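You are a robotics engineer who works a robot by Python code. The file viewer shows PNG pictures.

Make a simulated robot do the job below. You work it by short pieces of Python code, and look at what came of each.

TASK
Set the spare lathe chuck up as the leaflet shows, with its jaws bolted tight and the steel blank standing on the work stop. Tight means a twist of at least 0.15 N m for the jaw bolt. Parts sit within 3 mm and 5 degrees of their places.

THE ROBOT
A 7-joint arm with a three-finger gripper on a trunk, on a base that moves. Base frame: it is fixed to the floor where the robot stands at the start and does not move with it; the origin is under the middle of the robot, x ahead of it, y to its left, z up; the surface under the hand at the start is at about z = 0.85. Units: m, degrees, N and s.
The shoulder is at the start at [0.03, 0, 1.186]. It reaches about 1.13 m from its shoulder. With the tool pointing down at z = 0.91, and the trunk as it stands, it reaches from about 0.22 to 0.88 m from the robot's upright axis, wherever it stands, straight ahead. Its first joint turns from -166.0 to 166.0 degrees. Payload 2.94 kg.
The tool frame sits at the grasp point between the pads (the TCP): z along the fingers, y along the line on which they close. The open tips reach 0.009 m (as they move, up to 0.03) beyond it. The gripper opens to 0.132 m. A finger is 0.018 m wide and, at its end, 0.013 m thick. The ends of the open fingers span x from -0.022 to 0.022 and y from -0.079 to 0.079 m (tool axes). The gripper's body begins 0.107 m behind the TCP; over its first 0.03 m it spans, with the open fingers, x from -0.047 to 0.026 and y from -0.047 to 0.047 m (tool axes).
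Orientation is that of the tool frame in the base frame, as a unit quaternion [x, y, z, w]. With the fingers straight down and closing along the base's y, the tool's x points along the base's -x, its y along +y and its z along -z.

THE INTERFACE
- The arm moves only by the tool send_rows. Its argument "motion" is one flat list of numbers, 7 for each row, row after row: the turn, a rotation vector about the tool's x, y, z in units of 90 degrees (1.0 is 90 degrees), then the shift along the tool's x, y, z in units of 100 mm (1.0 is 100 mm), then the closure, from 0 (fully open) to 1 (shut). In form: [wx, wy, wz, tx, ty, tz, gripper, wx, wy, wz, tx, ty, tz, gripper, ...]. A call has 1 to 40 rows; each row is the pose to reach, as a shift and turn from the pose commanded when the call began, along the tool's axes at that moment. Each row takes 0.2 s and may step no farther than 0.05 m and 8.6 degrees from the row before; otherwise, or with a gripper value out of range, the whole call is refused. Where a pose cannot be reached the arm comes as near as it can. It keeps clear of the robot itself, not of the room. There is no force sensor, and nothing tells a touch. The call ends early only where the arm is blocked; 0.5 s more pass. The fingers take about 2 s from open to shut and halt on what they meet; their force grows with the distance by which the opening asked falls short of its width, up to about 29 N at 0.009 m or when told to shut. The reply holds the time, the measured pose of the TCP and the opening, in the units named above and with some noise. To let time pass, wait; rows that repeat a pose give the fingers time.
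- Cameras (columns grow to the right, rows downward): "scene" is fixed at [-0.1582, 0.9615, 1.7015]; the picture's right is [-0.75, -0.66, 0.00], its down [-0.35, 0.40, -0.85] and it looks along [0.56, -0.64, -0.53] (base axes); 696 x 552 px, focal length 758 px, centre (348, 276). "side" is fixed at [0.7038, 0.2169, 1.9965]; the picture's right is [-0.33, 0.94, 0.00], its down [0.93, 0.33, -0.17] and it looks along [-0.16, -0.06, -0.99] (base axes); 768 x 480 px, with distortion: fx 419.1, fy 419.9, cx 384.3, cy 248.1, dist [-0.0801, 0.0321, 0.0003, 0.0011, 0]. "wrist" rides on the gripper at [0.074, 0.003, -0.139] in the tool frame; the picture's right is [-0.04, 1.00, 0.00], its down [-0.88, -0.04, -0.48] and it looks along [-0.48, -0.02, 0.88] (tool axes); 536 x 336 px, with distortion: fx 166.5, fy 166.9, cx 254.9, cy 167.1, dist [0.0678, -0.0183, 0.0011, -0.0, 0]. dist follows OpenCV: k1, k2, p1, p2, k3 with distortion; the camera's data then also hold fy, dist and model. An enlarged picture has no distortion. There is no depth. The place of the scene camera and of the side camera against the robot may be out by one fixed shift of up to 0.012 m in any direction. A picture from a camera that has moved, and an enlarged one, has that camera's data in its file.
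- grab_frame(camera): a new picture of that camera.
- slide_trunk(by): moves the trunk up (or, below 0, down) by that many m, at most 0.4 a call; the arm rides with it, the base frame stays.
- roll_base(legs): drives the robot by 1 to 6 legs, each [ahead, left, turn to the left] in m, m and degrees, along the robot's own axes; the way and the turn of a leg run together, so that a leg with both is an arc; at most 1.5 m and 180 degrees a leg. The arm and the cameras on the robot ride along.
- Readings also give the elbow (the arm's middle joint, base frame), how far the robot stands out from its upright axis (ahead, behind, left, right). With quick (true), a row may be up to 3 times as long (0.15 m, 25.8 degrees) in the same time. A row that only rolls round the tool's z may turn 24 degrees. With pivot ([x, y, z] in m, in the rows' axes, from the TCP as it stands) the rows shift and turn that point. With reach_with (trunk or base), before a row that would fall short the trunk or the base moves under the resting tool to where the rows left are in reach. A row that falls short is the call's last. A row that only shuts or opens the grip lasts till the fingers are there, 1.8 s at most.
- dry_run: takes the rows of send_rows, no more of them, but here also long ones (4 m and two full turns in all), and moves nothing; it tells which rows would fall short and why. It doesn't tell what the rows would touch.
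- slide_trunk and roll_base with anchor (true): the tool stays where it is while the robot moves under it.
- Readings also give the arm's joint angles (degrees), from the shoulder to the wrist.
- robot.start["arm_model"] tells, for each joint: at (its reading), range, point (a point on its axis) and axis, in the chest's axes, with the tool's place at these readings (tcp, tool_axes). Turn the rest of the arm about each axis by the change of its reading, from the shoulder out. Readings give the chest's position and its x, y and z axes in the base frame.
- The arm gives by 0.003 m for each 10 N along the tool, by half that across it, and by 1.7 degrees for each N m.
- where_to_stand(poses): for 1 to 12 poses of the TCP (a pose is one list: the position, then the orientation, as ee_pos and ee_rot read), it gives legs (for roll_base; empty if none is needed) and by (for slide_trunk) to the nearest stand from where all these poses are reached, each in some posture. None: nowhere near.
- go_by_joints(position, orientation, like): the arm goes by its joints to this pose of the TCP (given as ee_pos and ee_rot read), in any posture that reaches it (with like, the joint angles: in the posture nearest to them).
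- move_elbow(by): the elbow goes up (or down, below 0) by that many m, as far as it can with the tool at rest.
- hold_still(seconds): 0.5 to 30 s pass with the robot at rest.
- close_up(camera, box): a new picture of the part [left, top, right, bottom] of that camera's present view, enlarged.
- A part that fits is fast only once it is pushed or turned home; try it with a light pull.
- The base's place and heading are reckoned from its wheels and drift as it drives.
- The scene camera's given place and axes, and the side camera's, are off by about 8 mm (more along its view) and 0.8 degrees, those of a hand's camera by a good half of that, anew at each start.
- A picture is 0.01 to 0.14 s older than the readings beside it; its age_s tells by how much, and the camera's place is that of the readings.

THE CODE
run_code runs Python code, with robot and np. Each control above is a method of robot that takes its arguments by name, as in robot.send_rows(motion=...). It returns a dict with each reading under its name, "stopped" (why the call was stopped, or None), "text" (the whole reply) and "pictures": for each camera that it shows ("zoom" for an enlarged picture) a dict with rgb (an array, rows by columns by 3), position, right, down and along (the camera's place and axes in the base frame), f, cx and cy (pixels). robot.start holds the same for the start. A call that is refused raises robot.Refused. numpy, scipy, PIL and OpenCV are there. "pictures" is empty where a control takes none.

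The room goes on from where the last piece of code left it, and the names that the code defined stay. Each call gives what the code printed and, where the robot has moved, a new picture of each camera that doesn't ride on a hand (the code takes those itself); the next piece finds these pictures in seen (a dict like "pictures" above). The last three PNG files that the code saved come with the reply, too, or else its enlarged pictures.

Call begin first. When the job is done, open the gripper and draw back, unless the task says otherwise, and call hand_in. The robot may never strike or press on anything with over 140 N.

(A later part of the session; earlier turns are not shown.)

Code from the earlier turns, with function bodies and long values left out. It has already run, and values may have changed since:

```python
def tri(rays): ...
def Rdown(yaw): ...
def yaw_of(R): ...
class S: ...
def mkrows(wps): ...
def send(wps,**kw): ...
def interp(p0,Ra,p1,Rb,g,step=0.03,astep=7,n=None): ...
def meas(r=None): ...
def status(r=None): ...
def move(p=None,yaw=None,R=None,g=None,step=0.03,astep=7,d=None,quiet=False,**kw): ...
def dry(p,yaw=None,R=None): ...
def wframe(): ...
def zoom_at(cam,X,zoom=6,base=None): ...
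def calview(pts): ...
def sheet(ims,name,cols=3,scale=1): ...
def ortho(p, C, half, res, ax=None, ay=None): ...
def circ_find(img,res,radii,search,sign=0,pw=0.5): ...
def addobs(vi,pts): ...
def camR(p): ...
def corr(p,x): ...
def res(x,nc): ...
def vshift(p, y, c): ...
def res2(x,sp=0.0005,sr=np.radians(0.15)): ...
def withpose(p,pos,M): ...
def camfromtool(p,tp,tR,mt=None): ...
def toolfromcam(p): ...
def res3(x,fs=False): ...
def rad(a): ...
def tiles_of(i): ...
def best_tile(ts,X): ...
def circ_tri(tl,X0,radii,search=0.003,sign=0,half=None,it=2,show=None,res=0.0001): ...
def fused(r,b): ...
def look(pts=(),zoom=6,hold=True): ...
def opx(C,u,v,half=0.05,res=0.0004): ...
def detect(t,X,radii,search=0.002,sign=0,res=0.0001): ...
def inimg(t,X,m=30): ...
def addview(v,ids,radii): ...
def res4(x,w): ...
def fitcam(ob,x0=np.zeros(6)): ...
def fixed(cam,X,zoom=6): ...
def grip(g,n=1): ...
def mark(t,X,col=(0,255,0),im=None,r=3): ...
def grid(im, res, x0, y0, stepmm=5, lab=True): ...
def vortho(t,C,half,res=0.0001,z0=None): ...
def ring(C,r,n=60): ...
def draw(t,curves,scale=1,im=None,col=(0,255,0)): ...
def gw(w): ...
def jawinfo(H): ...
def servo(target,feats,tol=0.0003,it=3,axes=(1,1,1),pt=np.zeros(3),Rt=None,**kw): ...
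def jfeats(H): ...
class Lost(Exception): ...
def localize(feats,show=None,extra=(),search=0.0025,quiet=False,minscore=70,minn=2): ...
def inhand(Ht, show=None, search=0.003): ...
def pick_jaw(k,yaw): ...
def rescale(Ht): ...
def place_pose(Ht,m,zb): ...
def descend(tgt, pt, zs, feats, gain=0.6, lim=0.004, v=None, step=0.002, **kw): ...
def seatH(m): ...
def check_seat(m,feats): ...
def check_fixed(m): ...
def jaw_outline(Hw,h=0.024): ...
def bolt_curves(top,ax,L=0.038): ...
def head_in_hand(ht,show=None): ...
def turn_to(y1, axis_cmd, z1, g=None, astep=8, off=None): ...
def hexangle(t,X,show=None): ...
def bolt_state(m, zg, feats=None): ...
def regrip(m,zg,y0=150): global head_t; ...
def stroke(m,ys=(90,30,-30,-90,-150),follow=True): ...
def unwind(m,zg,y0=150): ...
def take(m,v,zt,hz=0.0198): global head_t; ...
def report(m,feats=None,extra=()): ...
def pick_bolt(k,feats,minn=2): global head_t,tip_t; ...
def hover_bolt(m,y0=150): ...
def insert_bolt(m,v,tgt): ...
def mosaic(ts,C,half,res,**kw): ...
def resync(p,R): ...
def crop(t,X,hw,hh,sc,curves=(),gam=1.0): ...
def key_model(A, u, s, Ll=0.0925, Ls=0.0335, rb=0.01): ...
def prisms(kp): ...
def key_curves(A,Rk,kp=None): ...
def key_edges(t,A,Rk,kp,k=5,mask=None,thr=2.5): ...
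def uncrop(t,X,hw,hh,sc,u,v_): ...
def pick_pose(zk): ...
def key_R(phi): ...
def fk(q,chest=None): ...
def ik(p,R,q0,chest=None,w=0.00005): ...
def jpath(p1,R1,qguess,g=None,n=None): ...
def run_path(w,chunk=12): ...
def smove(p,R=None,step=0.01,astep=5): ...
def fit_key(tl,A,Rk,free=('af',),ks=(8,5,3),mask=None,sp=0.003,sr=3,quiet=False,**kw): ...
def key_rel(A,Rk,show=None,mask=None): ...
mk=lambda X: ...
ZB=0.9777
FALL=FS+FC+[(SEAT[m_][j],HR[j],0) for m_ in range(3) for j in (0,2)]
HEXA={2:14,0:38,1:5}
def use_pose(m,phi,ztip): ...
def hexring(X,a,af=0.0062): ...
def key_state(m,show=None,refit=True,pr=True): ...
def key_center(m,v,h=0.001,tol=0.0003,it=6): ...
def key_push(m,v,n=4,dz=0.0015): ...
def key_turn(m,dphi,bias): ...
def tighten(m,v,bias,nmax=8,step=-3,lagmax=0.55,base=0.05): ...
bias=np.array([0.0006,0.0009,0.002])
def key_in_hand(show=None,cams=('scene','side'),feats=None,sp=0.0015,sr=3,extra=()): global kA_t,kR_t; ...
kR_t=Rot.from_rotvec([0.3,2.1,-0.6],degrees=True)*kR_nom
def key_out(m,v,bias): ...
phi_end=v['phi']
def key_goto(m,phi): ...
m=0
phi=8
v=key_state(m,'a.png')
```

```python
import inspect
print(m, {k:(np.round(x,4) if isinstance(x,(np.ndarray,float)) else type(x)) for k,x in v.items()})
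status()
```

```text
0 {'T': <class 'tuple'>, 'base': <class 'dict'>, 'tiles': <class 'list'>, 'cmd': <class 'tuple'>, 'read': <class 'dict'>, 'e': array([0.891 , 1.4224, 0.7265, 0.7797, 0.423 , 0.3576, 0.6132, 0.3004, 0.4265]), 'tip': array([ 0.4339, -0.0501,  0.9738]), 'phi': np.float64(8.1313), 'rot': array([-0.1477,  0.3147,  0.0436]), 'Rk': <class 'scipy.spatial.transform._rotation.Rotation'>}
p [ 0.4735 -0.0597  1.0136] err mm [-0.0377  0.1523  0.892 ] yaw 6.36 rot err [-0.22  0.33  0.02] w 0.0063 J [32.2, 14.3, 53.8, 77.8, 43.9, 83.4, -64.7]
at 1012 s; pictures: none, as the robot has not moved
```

```python
bias=np.array([-0.0005,0.0004,0.002])
move(d=[0,0,-0.0004],step=0.001,quiet=True); v=key_state(m)
v=tighten(m,v,bias,nmax=5,base=0.02)
v=key_state(m,'a.png')
```

```text
in hand: corner [38.06 -0.42 15.7 ] turn from nominal [ 1.14  2.53 -0.09] w 0.0063
tip-bolt mm [ 0.21 -0.27 -4.37] phi 8.07 lean [-0.22 -0.81] true-cmd [-0.3  0.5  2. ] rot [-0.02  0.36  0.01] n 10 res 1.3
in hand: corner [38.01 -0.33 15.89] turn from nominal [0.63 2.52 0.07] w 0.0063
tip-bolt mm [ 0.08 -0.02 -4.38] phi 5.03 lean [-0.25 -0.15] true-cmd [-0.5  0.1  2.1] rot [0.15 0.18 0.05] n 9 res 1.1
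   step 0 lag 0.03 slip 0.54 tangential give mm -0.26
in hand: corner [37.96 -0.41 15.81] turn from nominal [ 0.33  2.61 -0.1 ] w 0.0063
tip-bolt mm [ 0.02  0.25 -4.38] phi 2.36 lean [-0.24  0.04] true-cmd [-0.6  0.5  2.1] rot [0.03 0.26 0.22] n 9 res 1.3
   step 1 lag 0.20 slip 0.82 tangential give mm 0.12
in hand: corner [37.98 -0.71 14.95] turn from nominal [ 0.45  3.79 -0.56] w 0.0063
tip-bolt mm [ 0.03  0.28 -4.41] phi 1.02 lean [-0.    0.13] true-cmd [-0.6  1.7  2.1] rot [ 0.26 -0.17  0.62] n 6 res 1.1
   step 2 lag 0.60 slip 1.52 tangential give mm 1.14
in hand: corner [37.97 -0.72 14.87] turn from nominal [ 0.23  3.81 -0.58] w 0.0063
tip-bolt mm [ 0.03  0.35 -4.39] phi 1.05 lean [-0.02  0.33] true-cmd [-0.6  1.7  2.1] rot [ 0.24 -0.14  0.63] n 7 res 1.2
at 1017 s; pictures: scene, side, a.png
```

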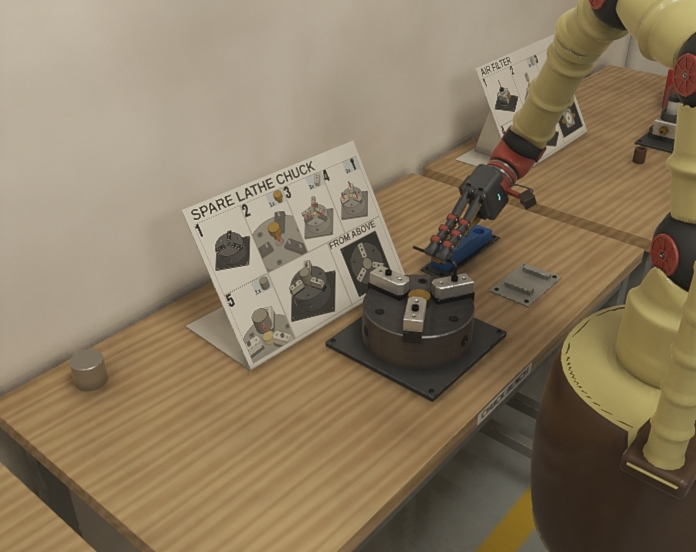

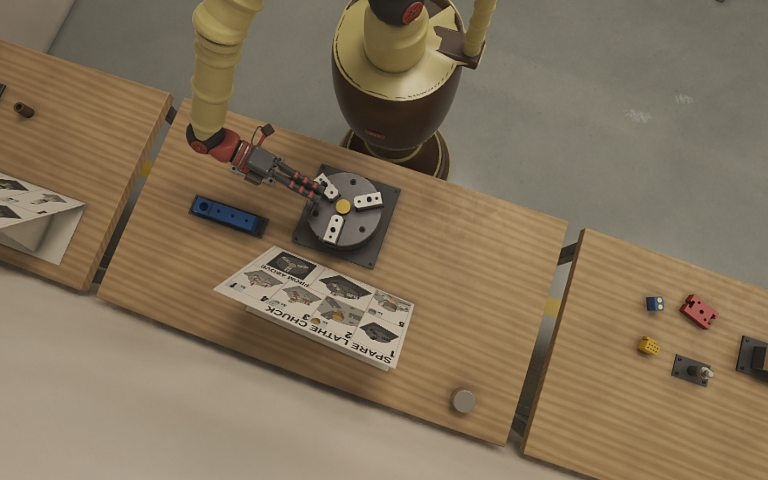

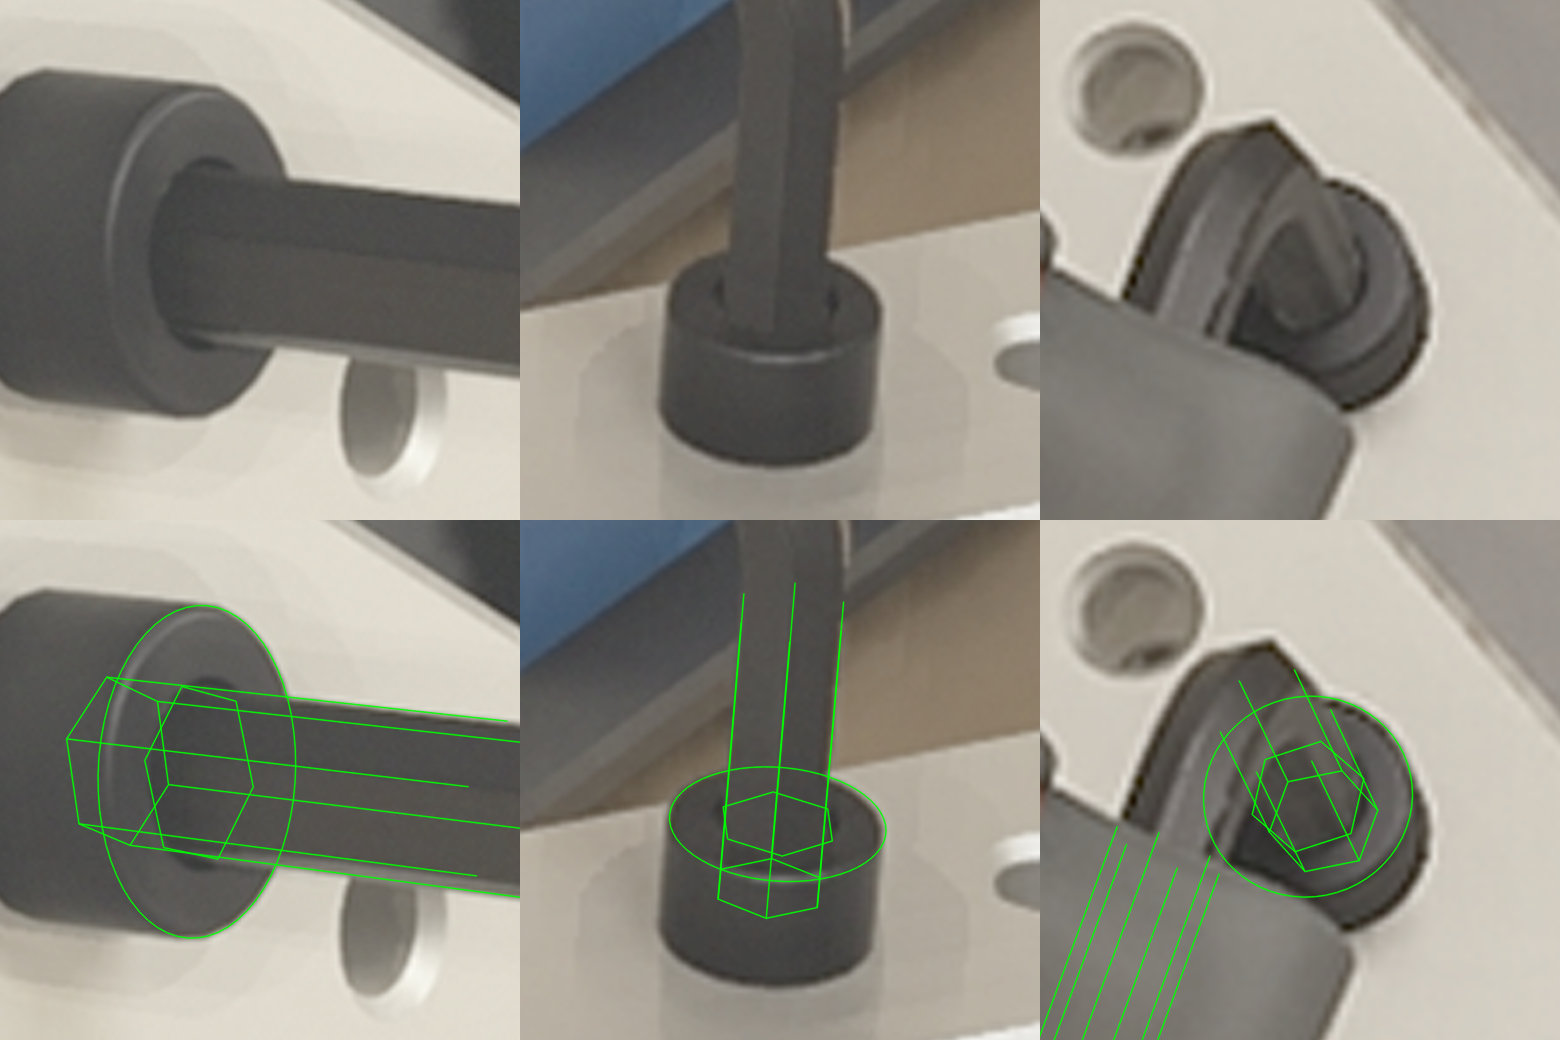

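```python
v=tighten(m,v,bias,nmax=1,step=-1.5,base=0.02)
v=key_state(m)
v=tighten(m,v,bias,nmax=1,step=-1.5,base=0.02)
v=key_state(m,'a.png')
```

```text
in hand: corner [37.94 -0.71 15.04] turn from nominal [ 0.16  3.79 -0.57] w 0.0063
tip-bolt mm [ 0.03  0.44 -4.41] phi -0.50 lean [-0.29  0.39] true-cmd [-0.4  1.6  2. ] rot [0.22 0.14 0.6 ] n 8 res 1.1
   step 0 lag 0.58 slip 0.08 tangential give mm 1.15
in hand: corner [38.01 -0.65 14.66] turn from nominal [ 0.32  3.84 -0.48] w 0.0063
tip-bolt mm [ 0.01  0.46 -4.4 ] phi -0.55 lean [-0.36  0.21] true-cmd [-0.3  2.   1.8] rot [0.2  0.09 0.54] n 7 res 0.8
in hand: corner [37.89 -0.58 14.84] turn from nominal [ 0.03  4.08 -0.37] w 0.0063
tip-bolt mm [ 0.1   0.38 -4.38] phi -2.05 lean [-0.17  0.41] true-cmd [-0.5  1.5  2.1] rot [ 0.09 -0.3   0.39] n 8 res 1.0
   step 0 lag 0.37 slip 0.39 tangential give mm 1.02
in hand: corner [37.9  -0.58 14.84] turn from nominal [-0.06  4.06 -0.38] w 0.0063
tip-bolt mm [ 0.08  0.48 -4.36] phi -2.08 lean [-0.15  0.49] true-cmd [-0.6  1.6  2.2] rot [ 0.08 -0.29  0.38] n 8 res 0.9
at 1020 s; pictures: scene, side, a.png
```

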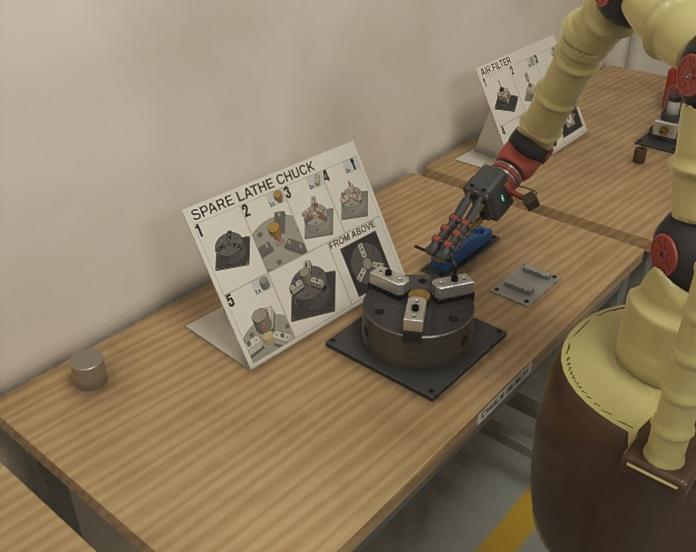

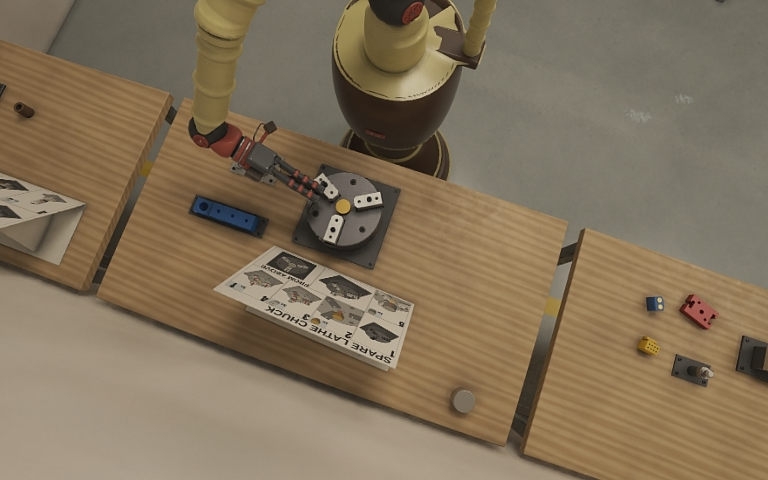

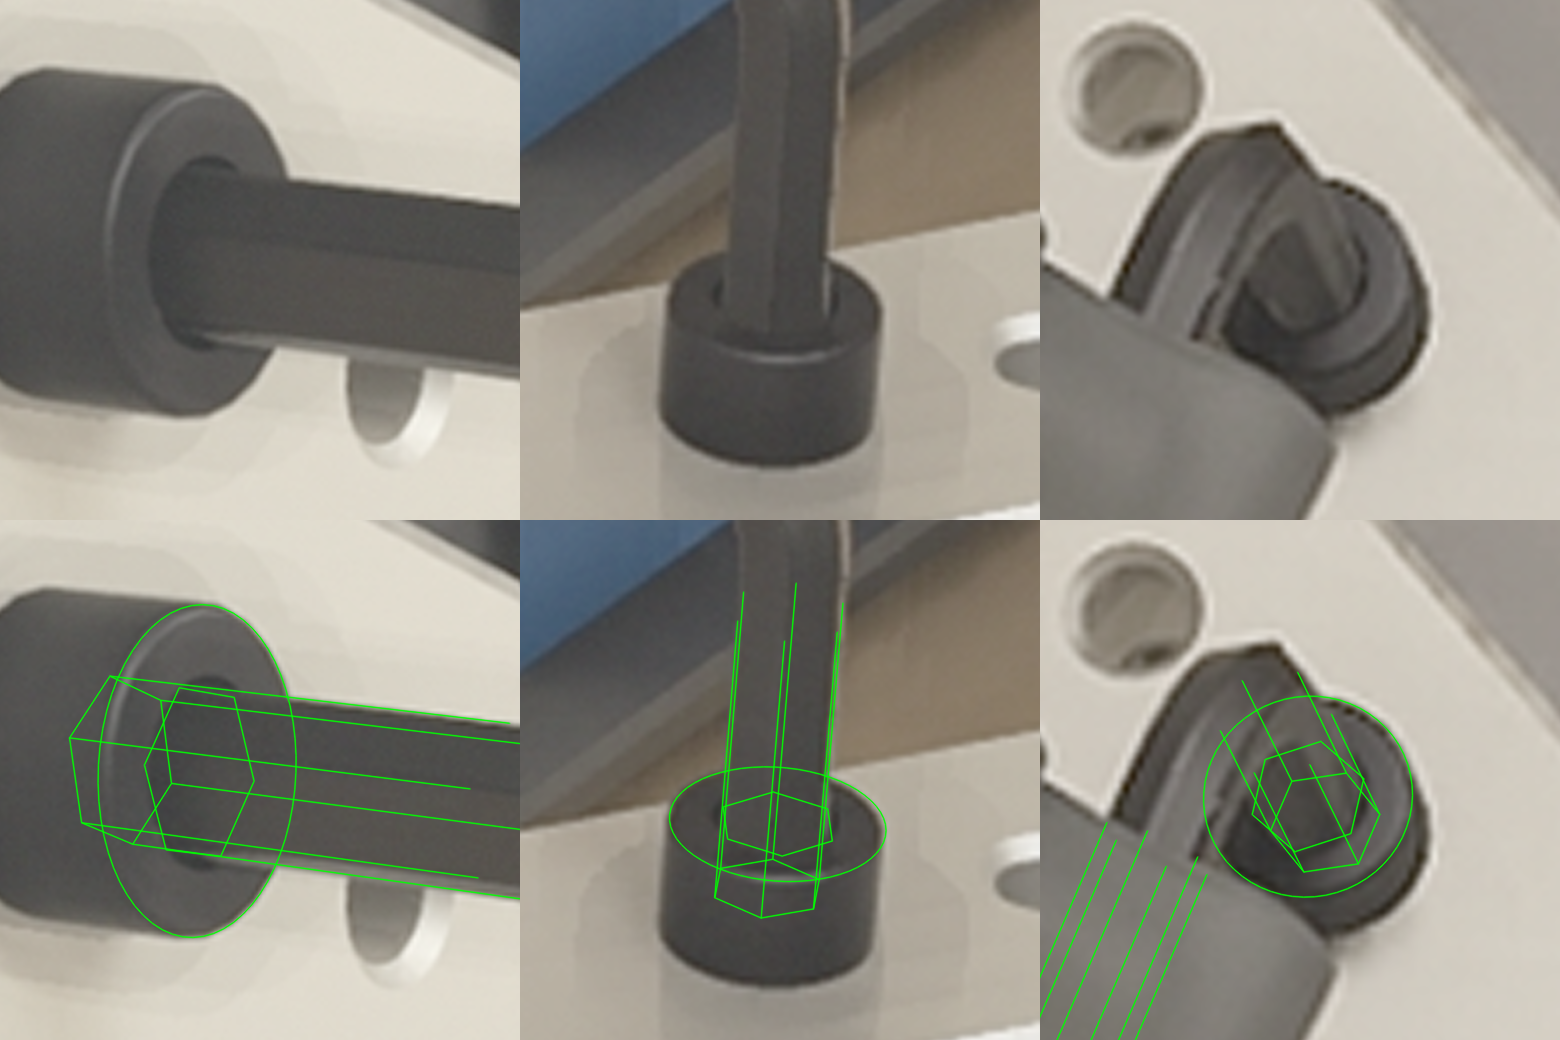

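```python
for i in range(5):
    v=tighten(m,v,bias,nmax=1,step=-3,base=0.02)
    if v['tip'][2]>ZB-0.003 or np.degrees(kR_t.magnitude())*0>1: break
v=key_state(m,'a.png')
```

```text
in hand: corner [37.88 -0.72 14.67] turn from nominal [ 0.17  4.35 -0.59] w 0.0063
tip-bolt mm [ 0.11  0.41 -4.34] phi -4.70 lean [-0.06  0.21] true-cmd [-0.5  1.9  2.3] rot [ 0.02 -0.34  0.4 ] n 7 res 1.0
   step 0 lag 0.38 slip 0.43 tangential give mm 1.35
in hand: corner [37.9  -0.77 14.58] turn from nominal [ 0.32  4.38 -0.63] w 0.0063
tip-bolt mm [ 0.1   0.33 -4.44] phi -7.64 lean [-0.08  0.22] true-cmd [-0.4  1.9  2.1] rot [ 0.15 -0.32  0.42] n 7 res 0.9
   step 0 lag 0.40 slip 0.16 tangential give mm 1.37
in hand: corner [37.91 -0.77 14.5 ] turn from nominal [ 1.04  4.57 -0.65] w 0.0063
tip-bolt mm [ 0.04  0.01 -4.4 ] phi -10.46 lean [-0.05 -0.42] true-cmd [-0.4  2.   2.2] rot [ 0.19 -0.59  0.43] n 9 res 0.9
   step 0 lag 0.41 slip 0.75 tangential give mm 1.41
in hand: corner [37.92 -0.89 14.31] turn from nominal [ 0.96  4.78 -0.83] w 0.0067
tip-bolt mm [-0.02 -0.1  -4.4 ] phi -13.05 lean [-0.16 -0.41] true-cmd [-0.2  2.2  2.2] rot [ 0.11 -0.42  0.56] n 9 res 1.2
   step 0 lag 0.54 slip 0.29 tangential give mm 1.65
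in hand: corner [37.93 -0.93 14.2 ] turn from nominal [ 1.09  4.85 -0.88] w 0.0067
tip-bolt mm [-0.04 -0.14 -4.36] phi -15.65 lean [-0.26 -0.63] true-cmd [0.1 2.6 2.2] rot [-0.02 -0.38  0.88] n 10 res 1.1
   step 0 lag 0.86 slip 0.16 tangential give mm 2.10
in hand: corner [37.97 -0.93 14.18] turn from nominal [ 1.07  4.82 -0.88] w 0.0067
tip-bolt mm [-0.06 -0.17 -4.45] phi -15.69 lean [-0.3  -0.57] true-cmd [0.2 2.5 2. ] rot [ 0.03 -0.33  0.87] n 9 res 1.3
at 1026 s; pictures: scene, side, a.png
```

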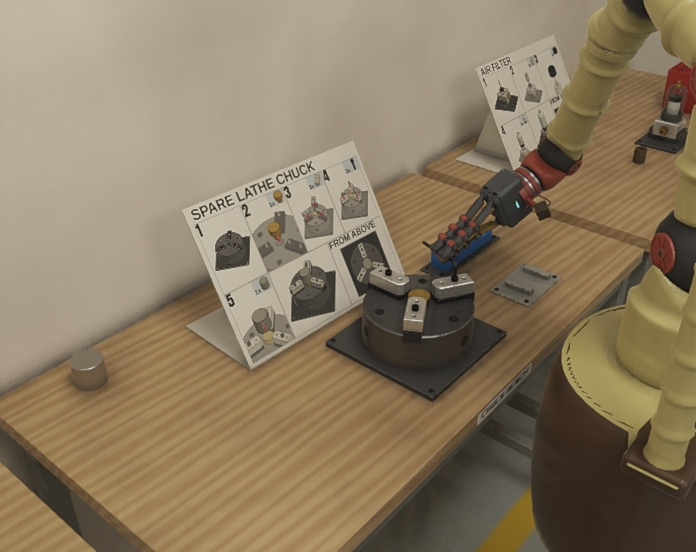

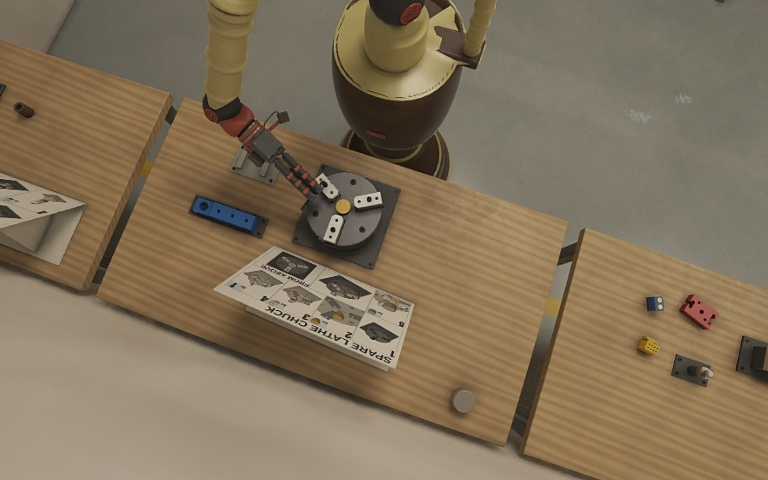

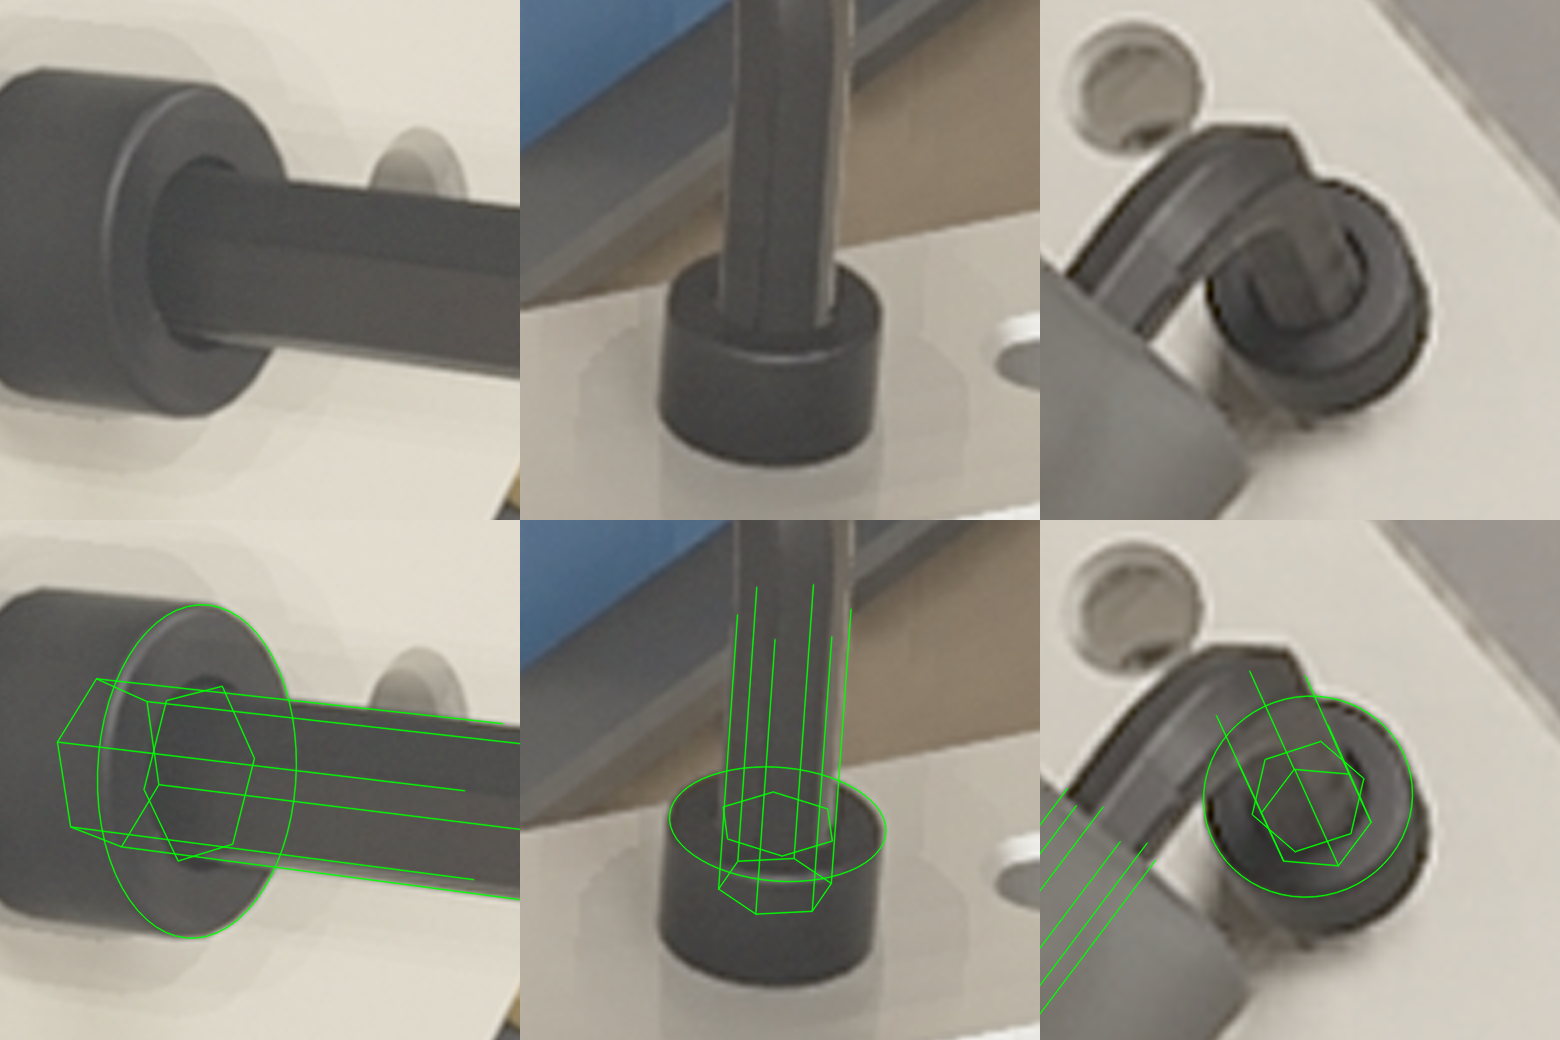

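```python
HEXA[m]=(v['phi']+90+3.5)%60
key_turn(m,1.5,bias); v=key_state(m)
v=key_out(m,v,bias); print(HEXA)
```

```text
in hand: corner [37.98 -0.55 14.22] turn from nominal [ 0.51  4.91 -0.28] w 0.0061
tip-bolt mm [-0.06 -0.12 -4.36] phi -15.22 lean [-0.54  0.37] true-cmd [-0.1  1.3  1.8] rot [ 0.27 -0.44  0.05] n 10 res 0.8
in hand: corner [38.02 -0.4  14.06] turn from nominal [ 0.06  4.91 -0.04] w 0.0061
tip-bolt mm [-0.12 -0.17 -4.39] phi -14.12 lean [-1.16  0.71] true-cmd [0.1 0.9 1.3] rot [ 0.14  0.1  -0.33] n 9 res 1.3
in hand: corner [37.95 -0.25 14.19] turn from nominal [-0.33  4.95  0.19] w 0.0061
tip-bolt mm [-0.06 -0.12 -4.23] phi -12.50 lean [-1.24  1.07] true-cmd [0.1 0.7 1.4] rot [ 0.09  0.05 -0.24] n 9 res 1.2
tip-bolt mm [ 0.08 -0.15 -1.52] phi -12.38 lean [-1.29  1.02] true-cmd [0.3 0.7 1.1] rot [ 0.04  0.1  -0.12] n 9 res 1.3
tip-bolt mm [ 1.33 -0.71  1.21] phi -12.43 lean [-1.15  1.01] true-cmd [1.4 0.2 0.9] rot [ 0.03 -0.04 -0.17] n 9 res 1.0
tip-bolt mm [ 0.99 -0.46  4.44] phi -12.40 lean [-1.22  0.95] true-cmd [1.1 0.5 1.2] rot [-0.03  0.02 -0.14] n 8 res 1.2
in hand: corner [37.96 -0.3  14.24] turn from nominal [-0.05  4.88  0.06] w 0.0061
tip-bolt mm [ 0.37 -1.18 12.14] phi -12.43 lean [-1.12  0.63] true-cmd [ 0.5 -0.1  0.9] rot [-0.03  0.   -0.17] n 11 res 1.5
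{2: np.float64(50.96930559369609), 0: np.float64(17.80629160061089), 1: 5}
at 1036 s; pictures: scene, side, a.png
```

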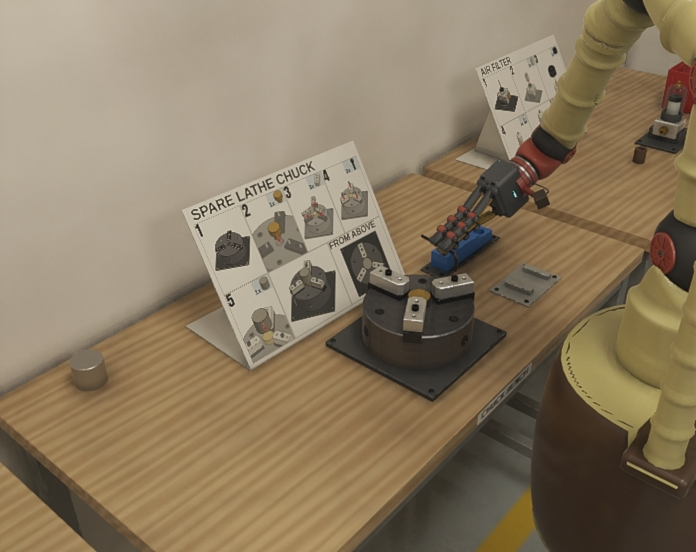

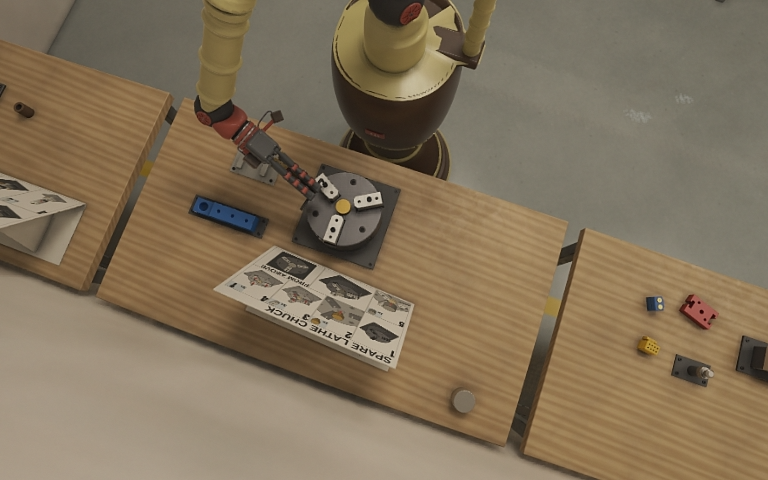

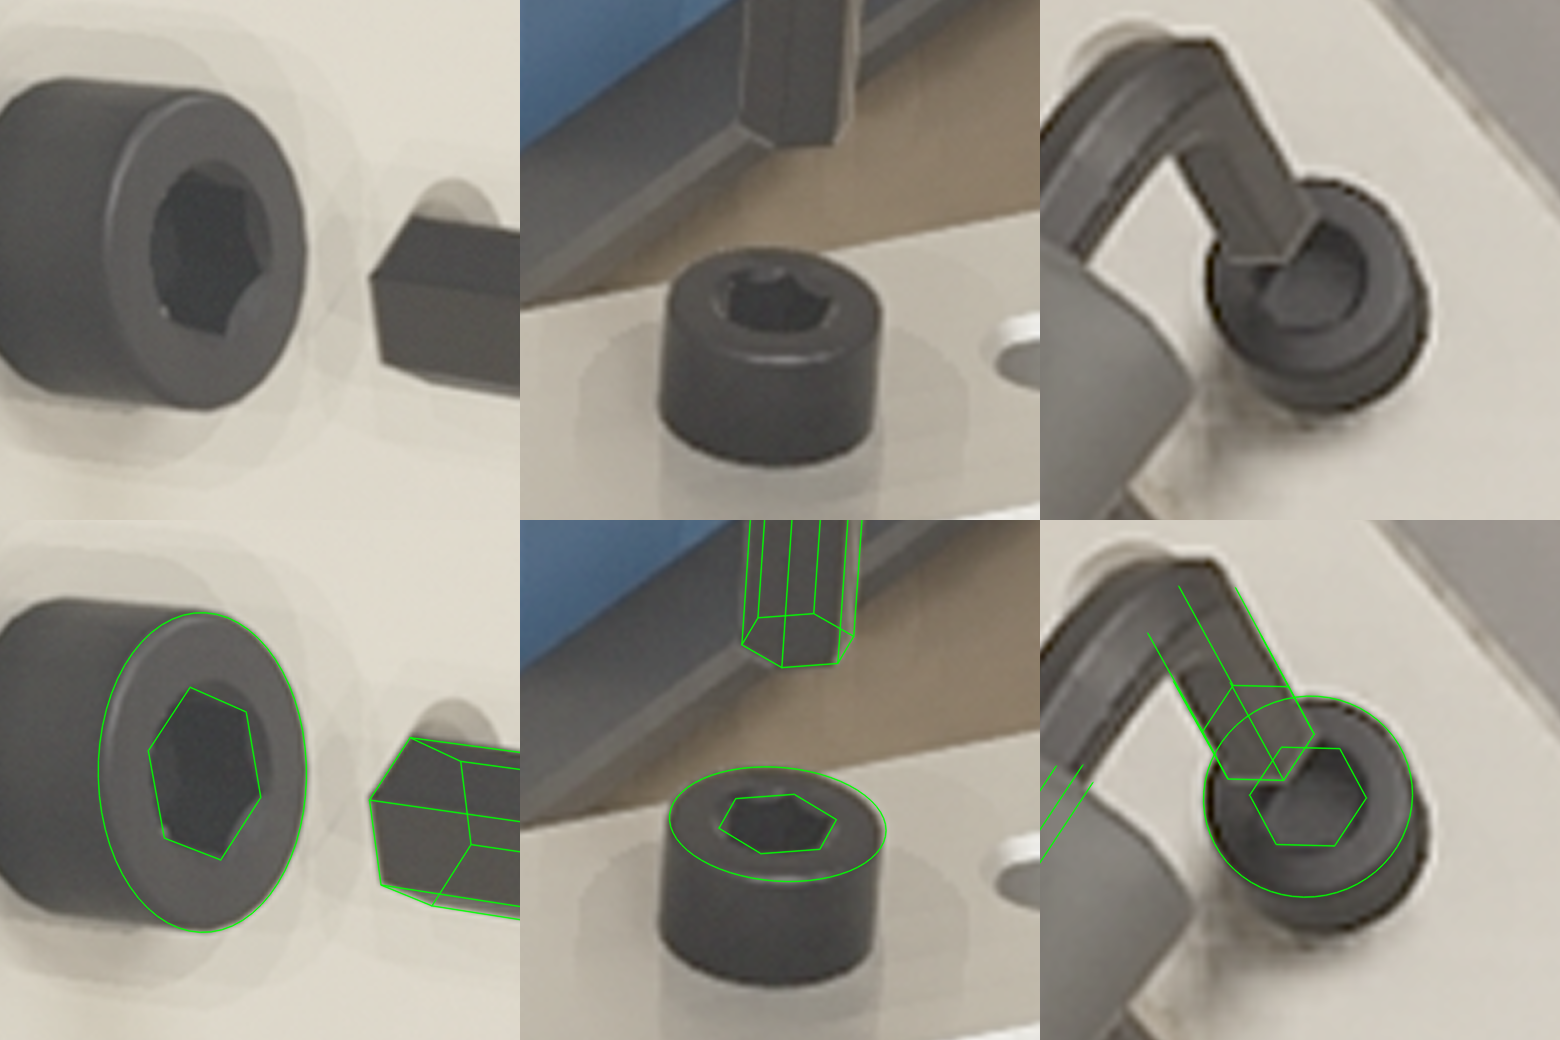

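```python
m=1; v=key_goto(m,35); status()
```

```text
p [ 0.4667 -0.0732  1.0631] err mm [-0.3432  0.8404 -1.208 ] yaw -15.81 rot err [-0.15  0.07 -0.04] w 0.0061 J [39.0, 0.2, 55.6, 91.2, 56.3, 76.1, -60.2]
in hand: corner [38.14 -0.42 14.44] turn from nominal [-0.34  4.72 -0.02] w 0.0061
in hand: corner [38.12 -0.45 14.49] turn from nominal [-0.34  4.72 -0.03] w 0.0061
p [0.4721 0.0785 1.0649] err mm [0.3719 0.2012 0.6637] yaw 32.35 rot err [0.35 0.02 0.01] w 0.0061 J [12.8, 12.7, 49.7, 77.6, 40.1, 89.4, -64.6]
p [0.4715 0.0767 1.0261] err mm [-0.2281 -1.5988 -0.1363] yaw 32.27 rot err [-0.05 -0.09 -0.01] w 0.0061 J [12.8, 15.2, 51.0, 76.6, 39.8, 86.9, -66.4]
in hand: corner [37.99 -0.37 14.07] turn from nominal [-0.32  4.84 -0.01] w 0.0061
tip-bolt mm [-1.72 -0.84  7.82] phi 35.09 lean [ 0.01 -0.29] true-cmd [-2.  -0.4  0.5] rot [-0.24 -0.06 -0.  ] n 10 res 2.4
in hand: corner [37.98 -0.4  14.04] turn from nominal [-0.42  4.89 -0.04] w 0.0061
tip-bolt mm [-1.69 -0.84  7.86] phi 35.14 lean [-0.04 -0.23] true-cmd [-2.  -0.4  0.6] rot [-0.25 -0.07 -0.01] n 10 res 2.3
in hand: corner [37.97 -0.4  14.07] turn from nominal [-0.37  4.88 -0.04] w 0.0061
tip-bolt mm [-1.69 -0.82  7.85] phi 35.15 lean [-0.02 -0.22] true-cmd [-2.  -0.5  0.6] rot [-0.2  -0.06 -0.  ] n 10 res 2.7
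p [0.4714 0.0767 1.0261] err mm [-0.3281 -1.5988 -0.1363] yaw 32.27 rot err [-0.05 -0.09 -0.01] w 0.0061 J [12.8, 15.2, 51.0, 76.6, 39.8, 86.9, -66.4]
at 1045 s; pictures: scene, side, a.png
```

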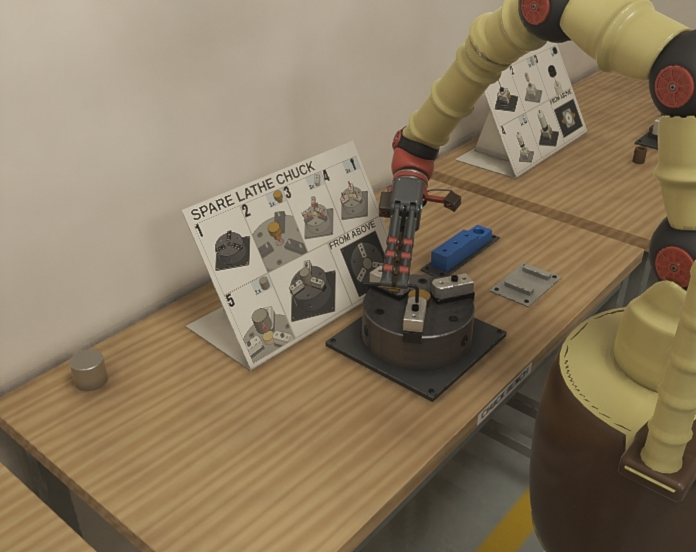

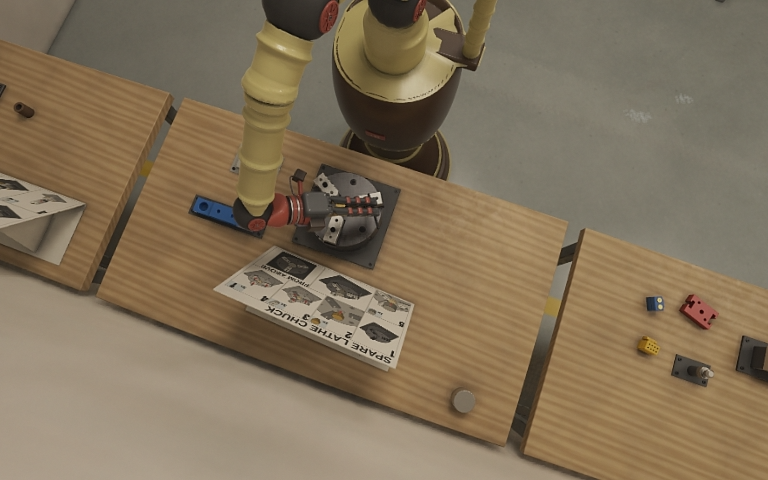

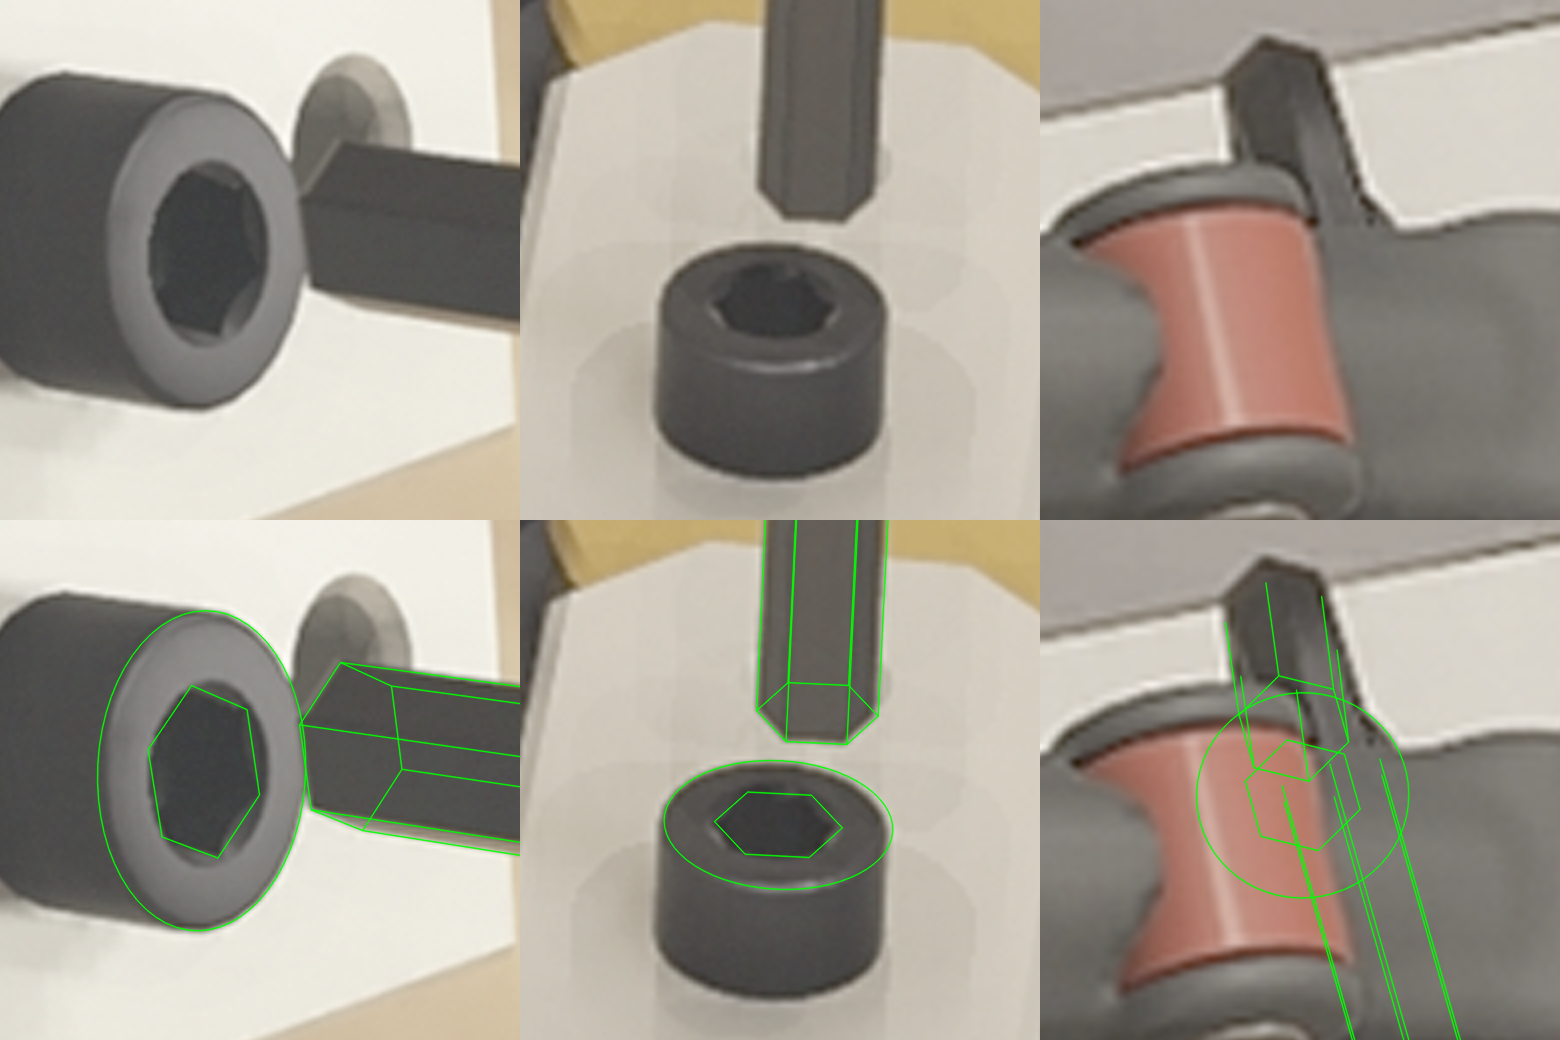

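```python
v=key_center(m,v,0.003,0.0006,2); v=key_center(m,v)
v=key_state(m)
print('free bias',(v['T'][0]-S.p)*1000, v['rot'])
v=key_push(m,v); S.insock=True
v=key_state(m,'a.png')
```

```text
tip-bolt mm [1.23 0.34 3.38] phi 35.16 lean [-0.04 -0.27] true-cmd [-0.7 -0.1  1. ] rot [-0.25 -0.04  0.01] n 10 res 2.3
tip-bolt mm [0.18 0.08 2.84] phi 35.14 lean [-0.   -0.24] true-cmd [-1.  -0.1  0.7] rot [-0.22 -0.08 -0.01] n 10 res 2.5
tip-bolt mm [-0.13  0.42  1.25] phi 35.16 lean [-0.03 -0.23] true-cmd [-1.1  0.3  0.9] rot [-0.21 -0.04  0.01] n 10 res 2.3
tip-bolt mm [0.28 0.02 0.61] phi 35.13 lean [ 0.01 -0.27] true-cmd [-0.8  0.2  0.5] rot [-0.25 -0.09 -0.01] n 10 res 2.2
in hand: corner [37.92 -0.32 13.94] turn from nominal [-0.3   5.03  0.01] w 0.0061
tip-bolt mm [ 0.38 -0.07  0.74] phi 35.25 lean [-0.09 -0.34] true-cmd [-0.7  0.2  0.5] rot [-0.2  -0.06  0.  ] n 10 res 2.4
free bias [-0.6921  0.194   0.4859] [-0.2003 -0.0551  0.0048]
tip-bolt mm [-0.14 -0.06 -0.15] phi 35.20 lean [-0.13 -0.32] true-cmd [-0.9  0.1  1.1] rot [-0.17 -0.01 -0.05] n 10 res 2.2
tip-bolt mm [-0.2   0.11 -0.28] phi 35.14 lean [-0.2  -0.34] true-cmd [-1.   0.2  2.4] rot [-0.19  0.05 -0.11] n 10 res 2.6
tip-bolt mm [-0.02 -0.04 -4.06] phi 35.15 lean [ 0.05 -0.18] true-cmd [-1.2  0.   0.3] rot [-0.04 -0.19 -0.1 ] n 10 res 1.8
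tip-bolt mm [ 0.05 -0.05 -4.27] phi 35.21 lean [-0.25 -0.3 ] true-cmd [-0.9  0.1  1.4] rot [-0.15  0.11 -0.04] n 10 res 1.5
in hand: corner [37.93 -0.4  14.09] turn from nominal [-0.49  4.92 -0.02] w 0.0061
tip-bolt mm [-0.    0.17 -4.44] phi 35.10 lean [-0.27 -0.07] true-cmd [-0.9  0.1  1.4] rot [-0.14  0.1  -0.07] n 10 res 1.8
at 1054 s; pictures: scene, side, a.png
```

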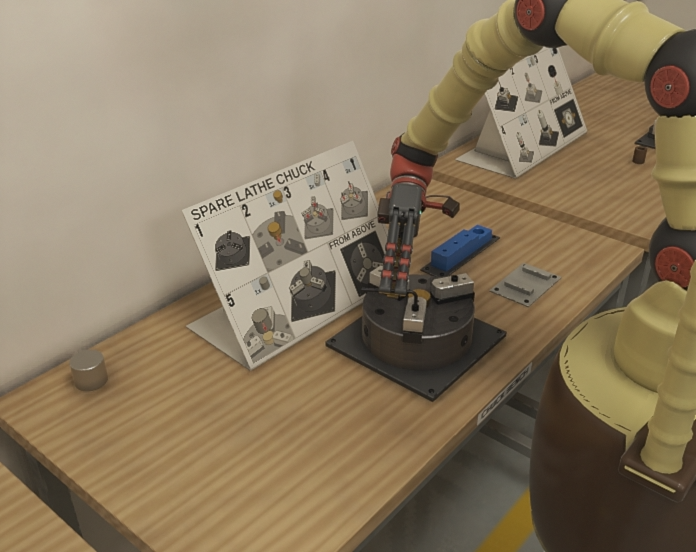

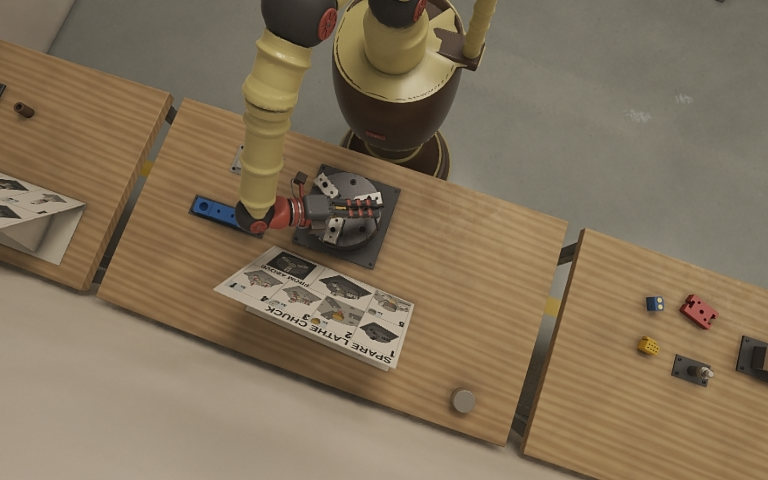

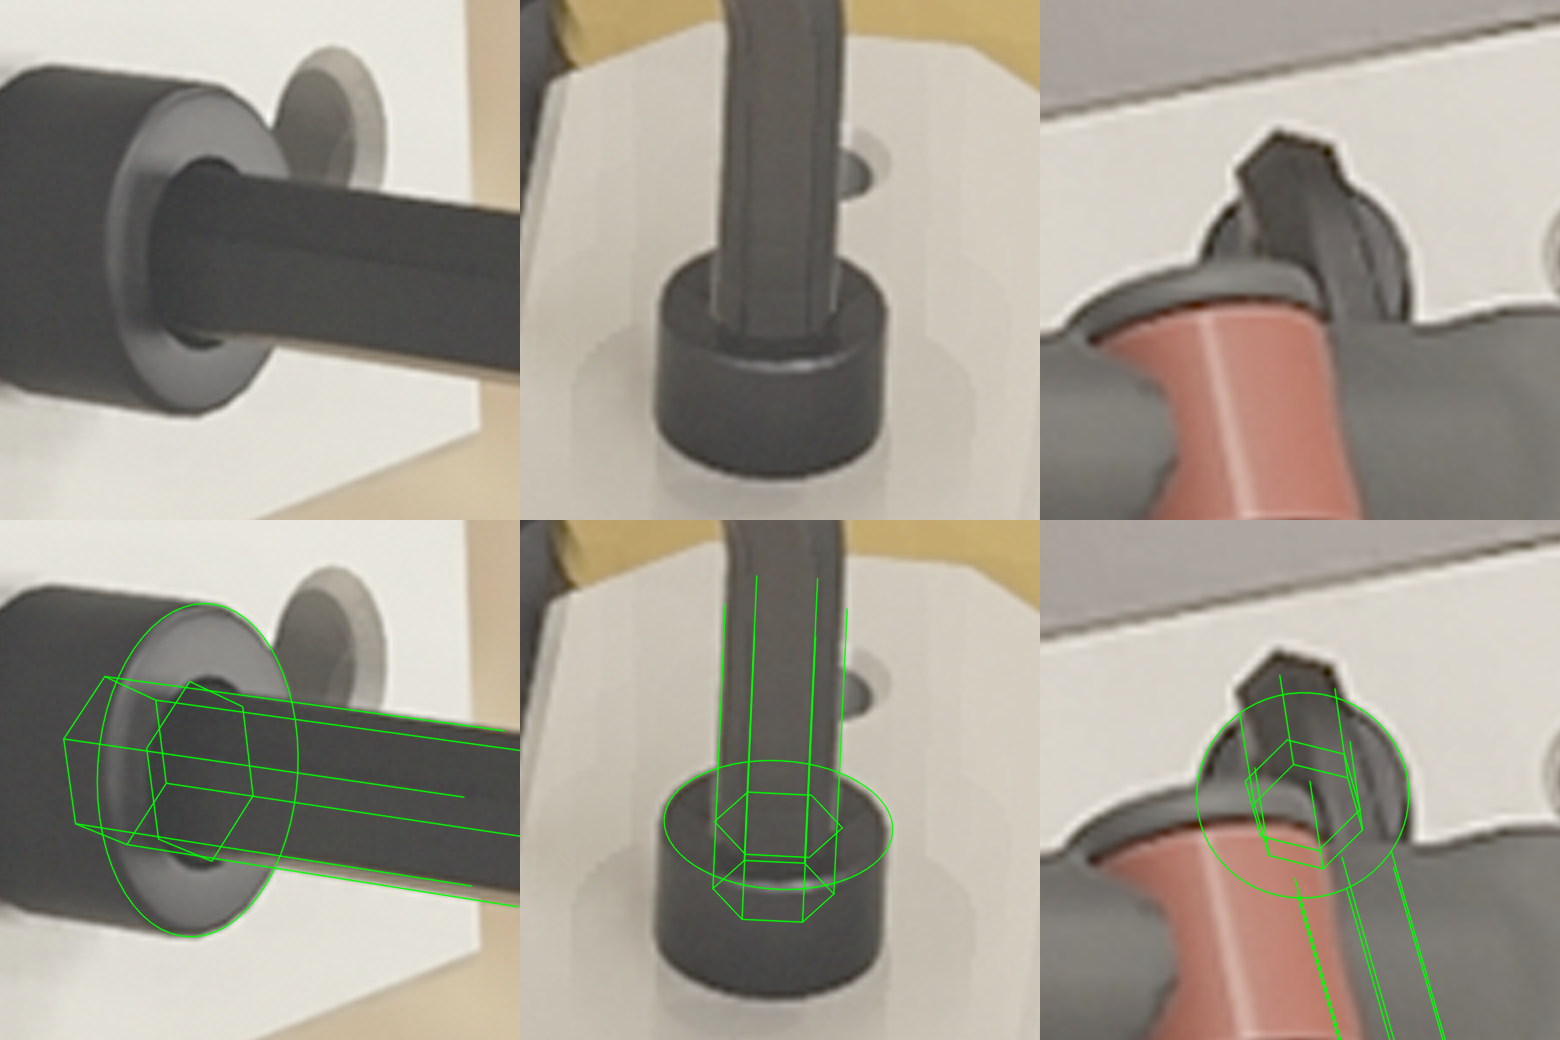

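```python
bias=np.array([-0.0009,0.0001,0.0014])
for i in range(6):
    v=tighten(m,v,bias,nmax=1,step=-3,base=-0.03)
    if v['tip'][2]>ZB-0.003 or v['rot'][2]>0.7: break
v=key_state(m,'a.png')
```

```text
in hand: corner [37.88 -0.44 14.04] turn from nominal [-0.43  4.94 -0.17] w 0.0061
tip-bolt mm [-0.16  0.49 -4.47] phi 32.46 lean [-0.43  0.12] true-cmd [-1.   0.5  1.2] rot [0.04 0.39 0.19] n 10 res 2.4
   step 0 lag 0.22 slip 0.17 tangential give mm 0.42
in hand: corner [37.78 -0.53 14.05] turn from nominal [-1.93  5.34 -0.22] w 0.0061
tip-bolt mm [-0.57  1.23 -4.38] phi 30.05 lean [-0.95  1.61] true-cmd [-1.3  0.5  1.5] rot [0.28 0.09 0.39] n 11 res 3.6
   step 0 lag 0.42 slip 1.55 tangential give mm 0.46
in hand: corner [37.84 -0.58 13.52] turn from nominal [-2.01  5.61 -0.33] w 0.0061
tip-bolt mm [-0.45  1.17 -4.45] phi 27.28 lean [-1.07  1.57] true-cmd [-1.2  0.9  1.2] rot [0.15 0.21 0.33] n 10 res 2.0
   step 0 lag 0.36 slip 0.30 tangential give mm 0.87
in hand: corner [37.85 -0.64 13.35] turn from nominal [-1.96  5.81 -0.36] w 0.0061
tip-bolt mm [-0.39  1.14 -4.4 ] phi 24.55 lean [-0.72  1.62] true-cmd [-1.4  1.1  1.4] rot [ 0.23 -0.13  0.4 ] n 9 res 3.4
   step 0 lag 0.43 slip 0.21 tangential give mm 1.04
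in hand: corner [37.77 -0.56 13.15] turn from nominal [-1.87  6.21 -0.34] w 0.0061
tip-bolt mm [-0.35  1.1  -4.37] phi 21.69 lean [-0.64  1.52] true-cmd [-1.5  1.1  1.4] rot [ 0.25 -0.3   0.21] n 10 res 2.2
   step 0 lag 0.24 slip 0.40 tangential give mm 1.04
in hand: corner [37.69 -0.63 13.38] turn from nominal [-1.87  6.3  -0.4 ] w 0.0061
tip-bolt mm [-0.33  1.18 -4.32] phi 18.91 lean [-0.66  1.71] true-cmd [-1.5  1.   1.5] rot [ 0.4  -0.22  0.31] n 12 res 3.1
   step 0 lag 0.34 slip 0.11 tangential give mm 0.87
in hand: corner [37.72 -0.66 13.51] turn from nominal [-1.7   6.22 -0.4 ] w 0.0061
tip-bolt mm [-0.31  1.14 -4.4 ] phi 18.82 lean [-0.61  1.6 ] true-cmd [-1.4  0.9  1.5] rot [ 0.44 -0.18  0.3 ] n 12 res 3.6
at 1062 s; pictures: scene, side, a.png
```

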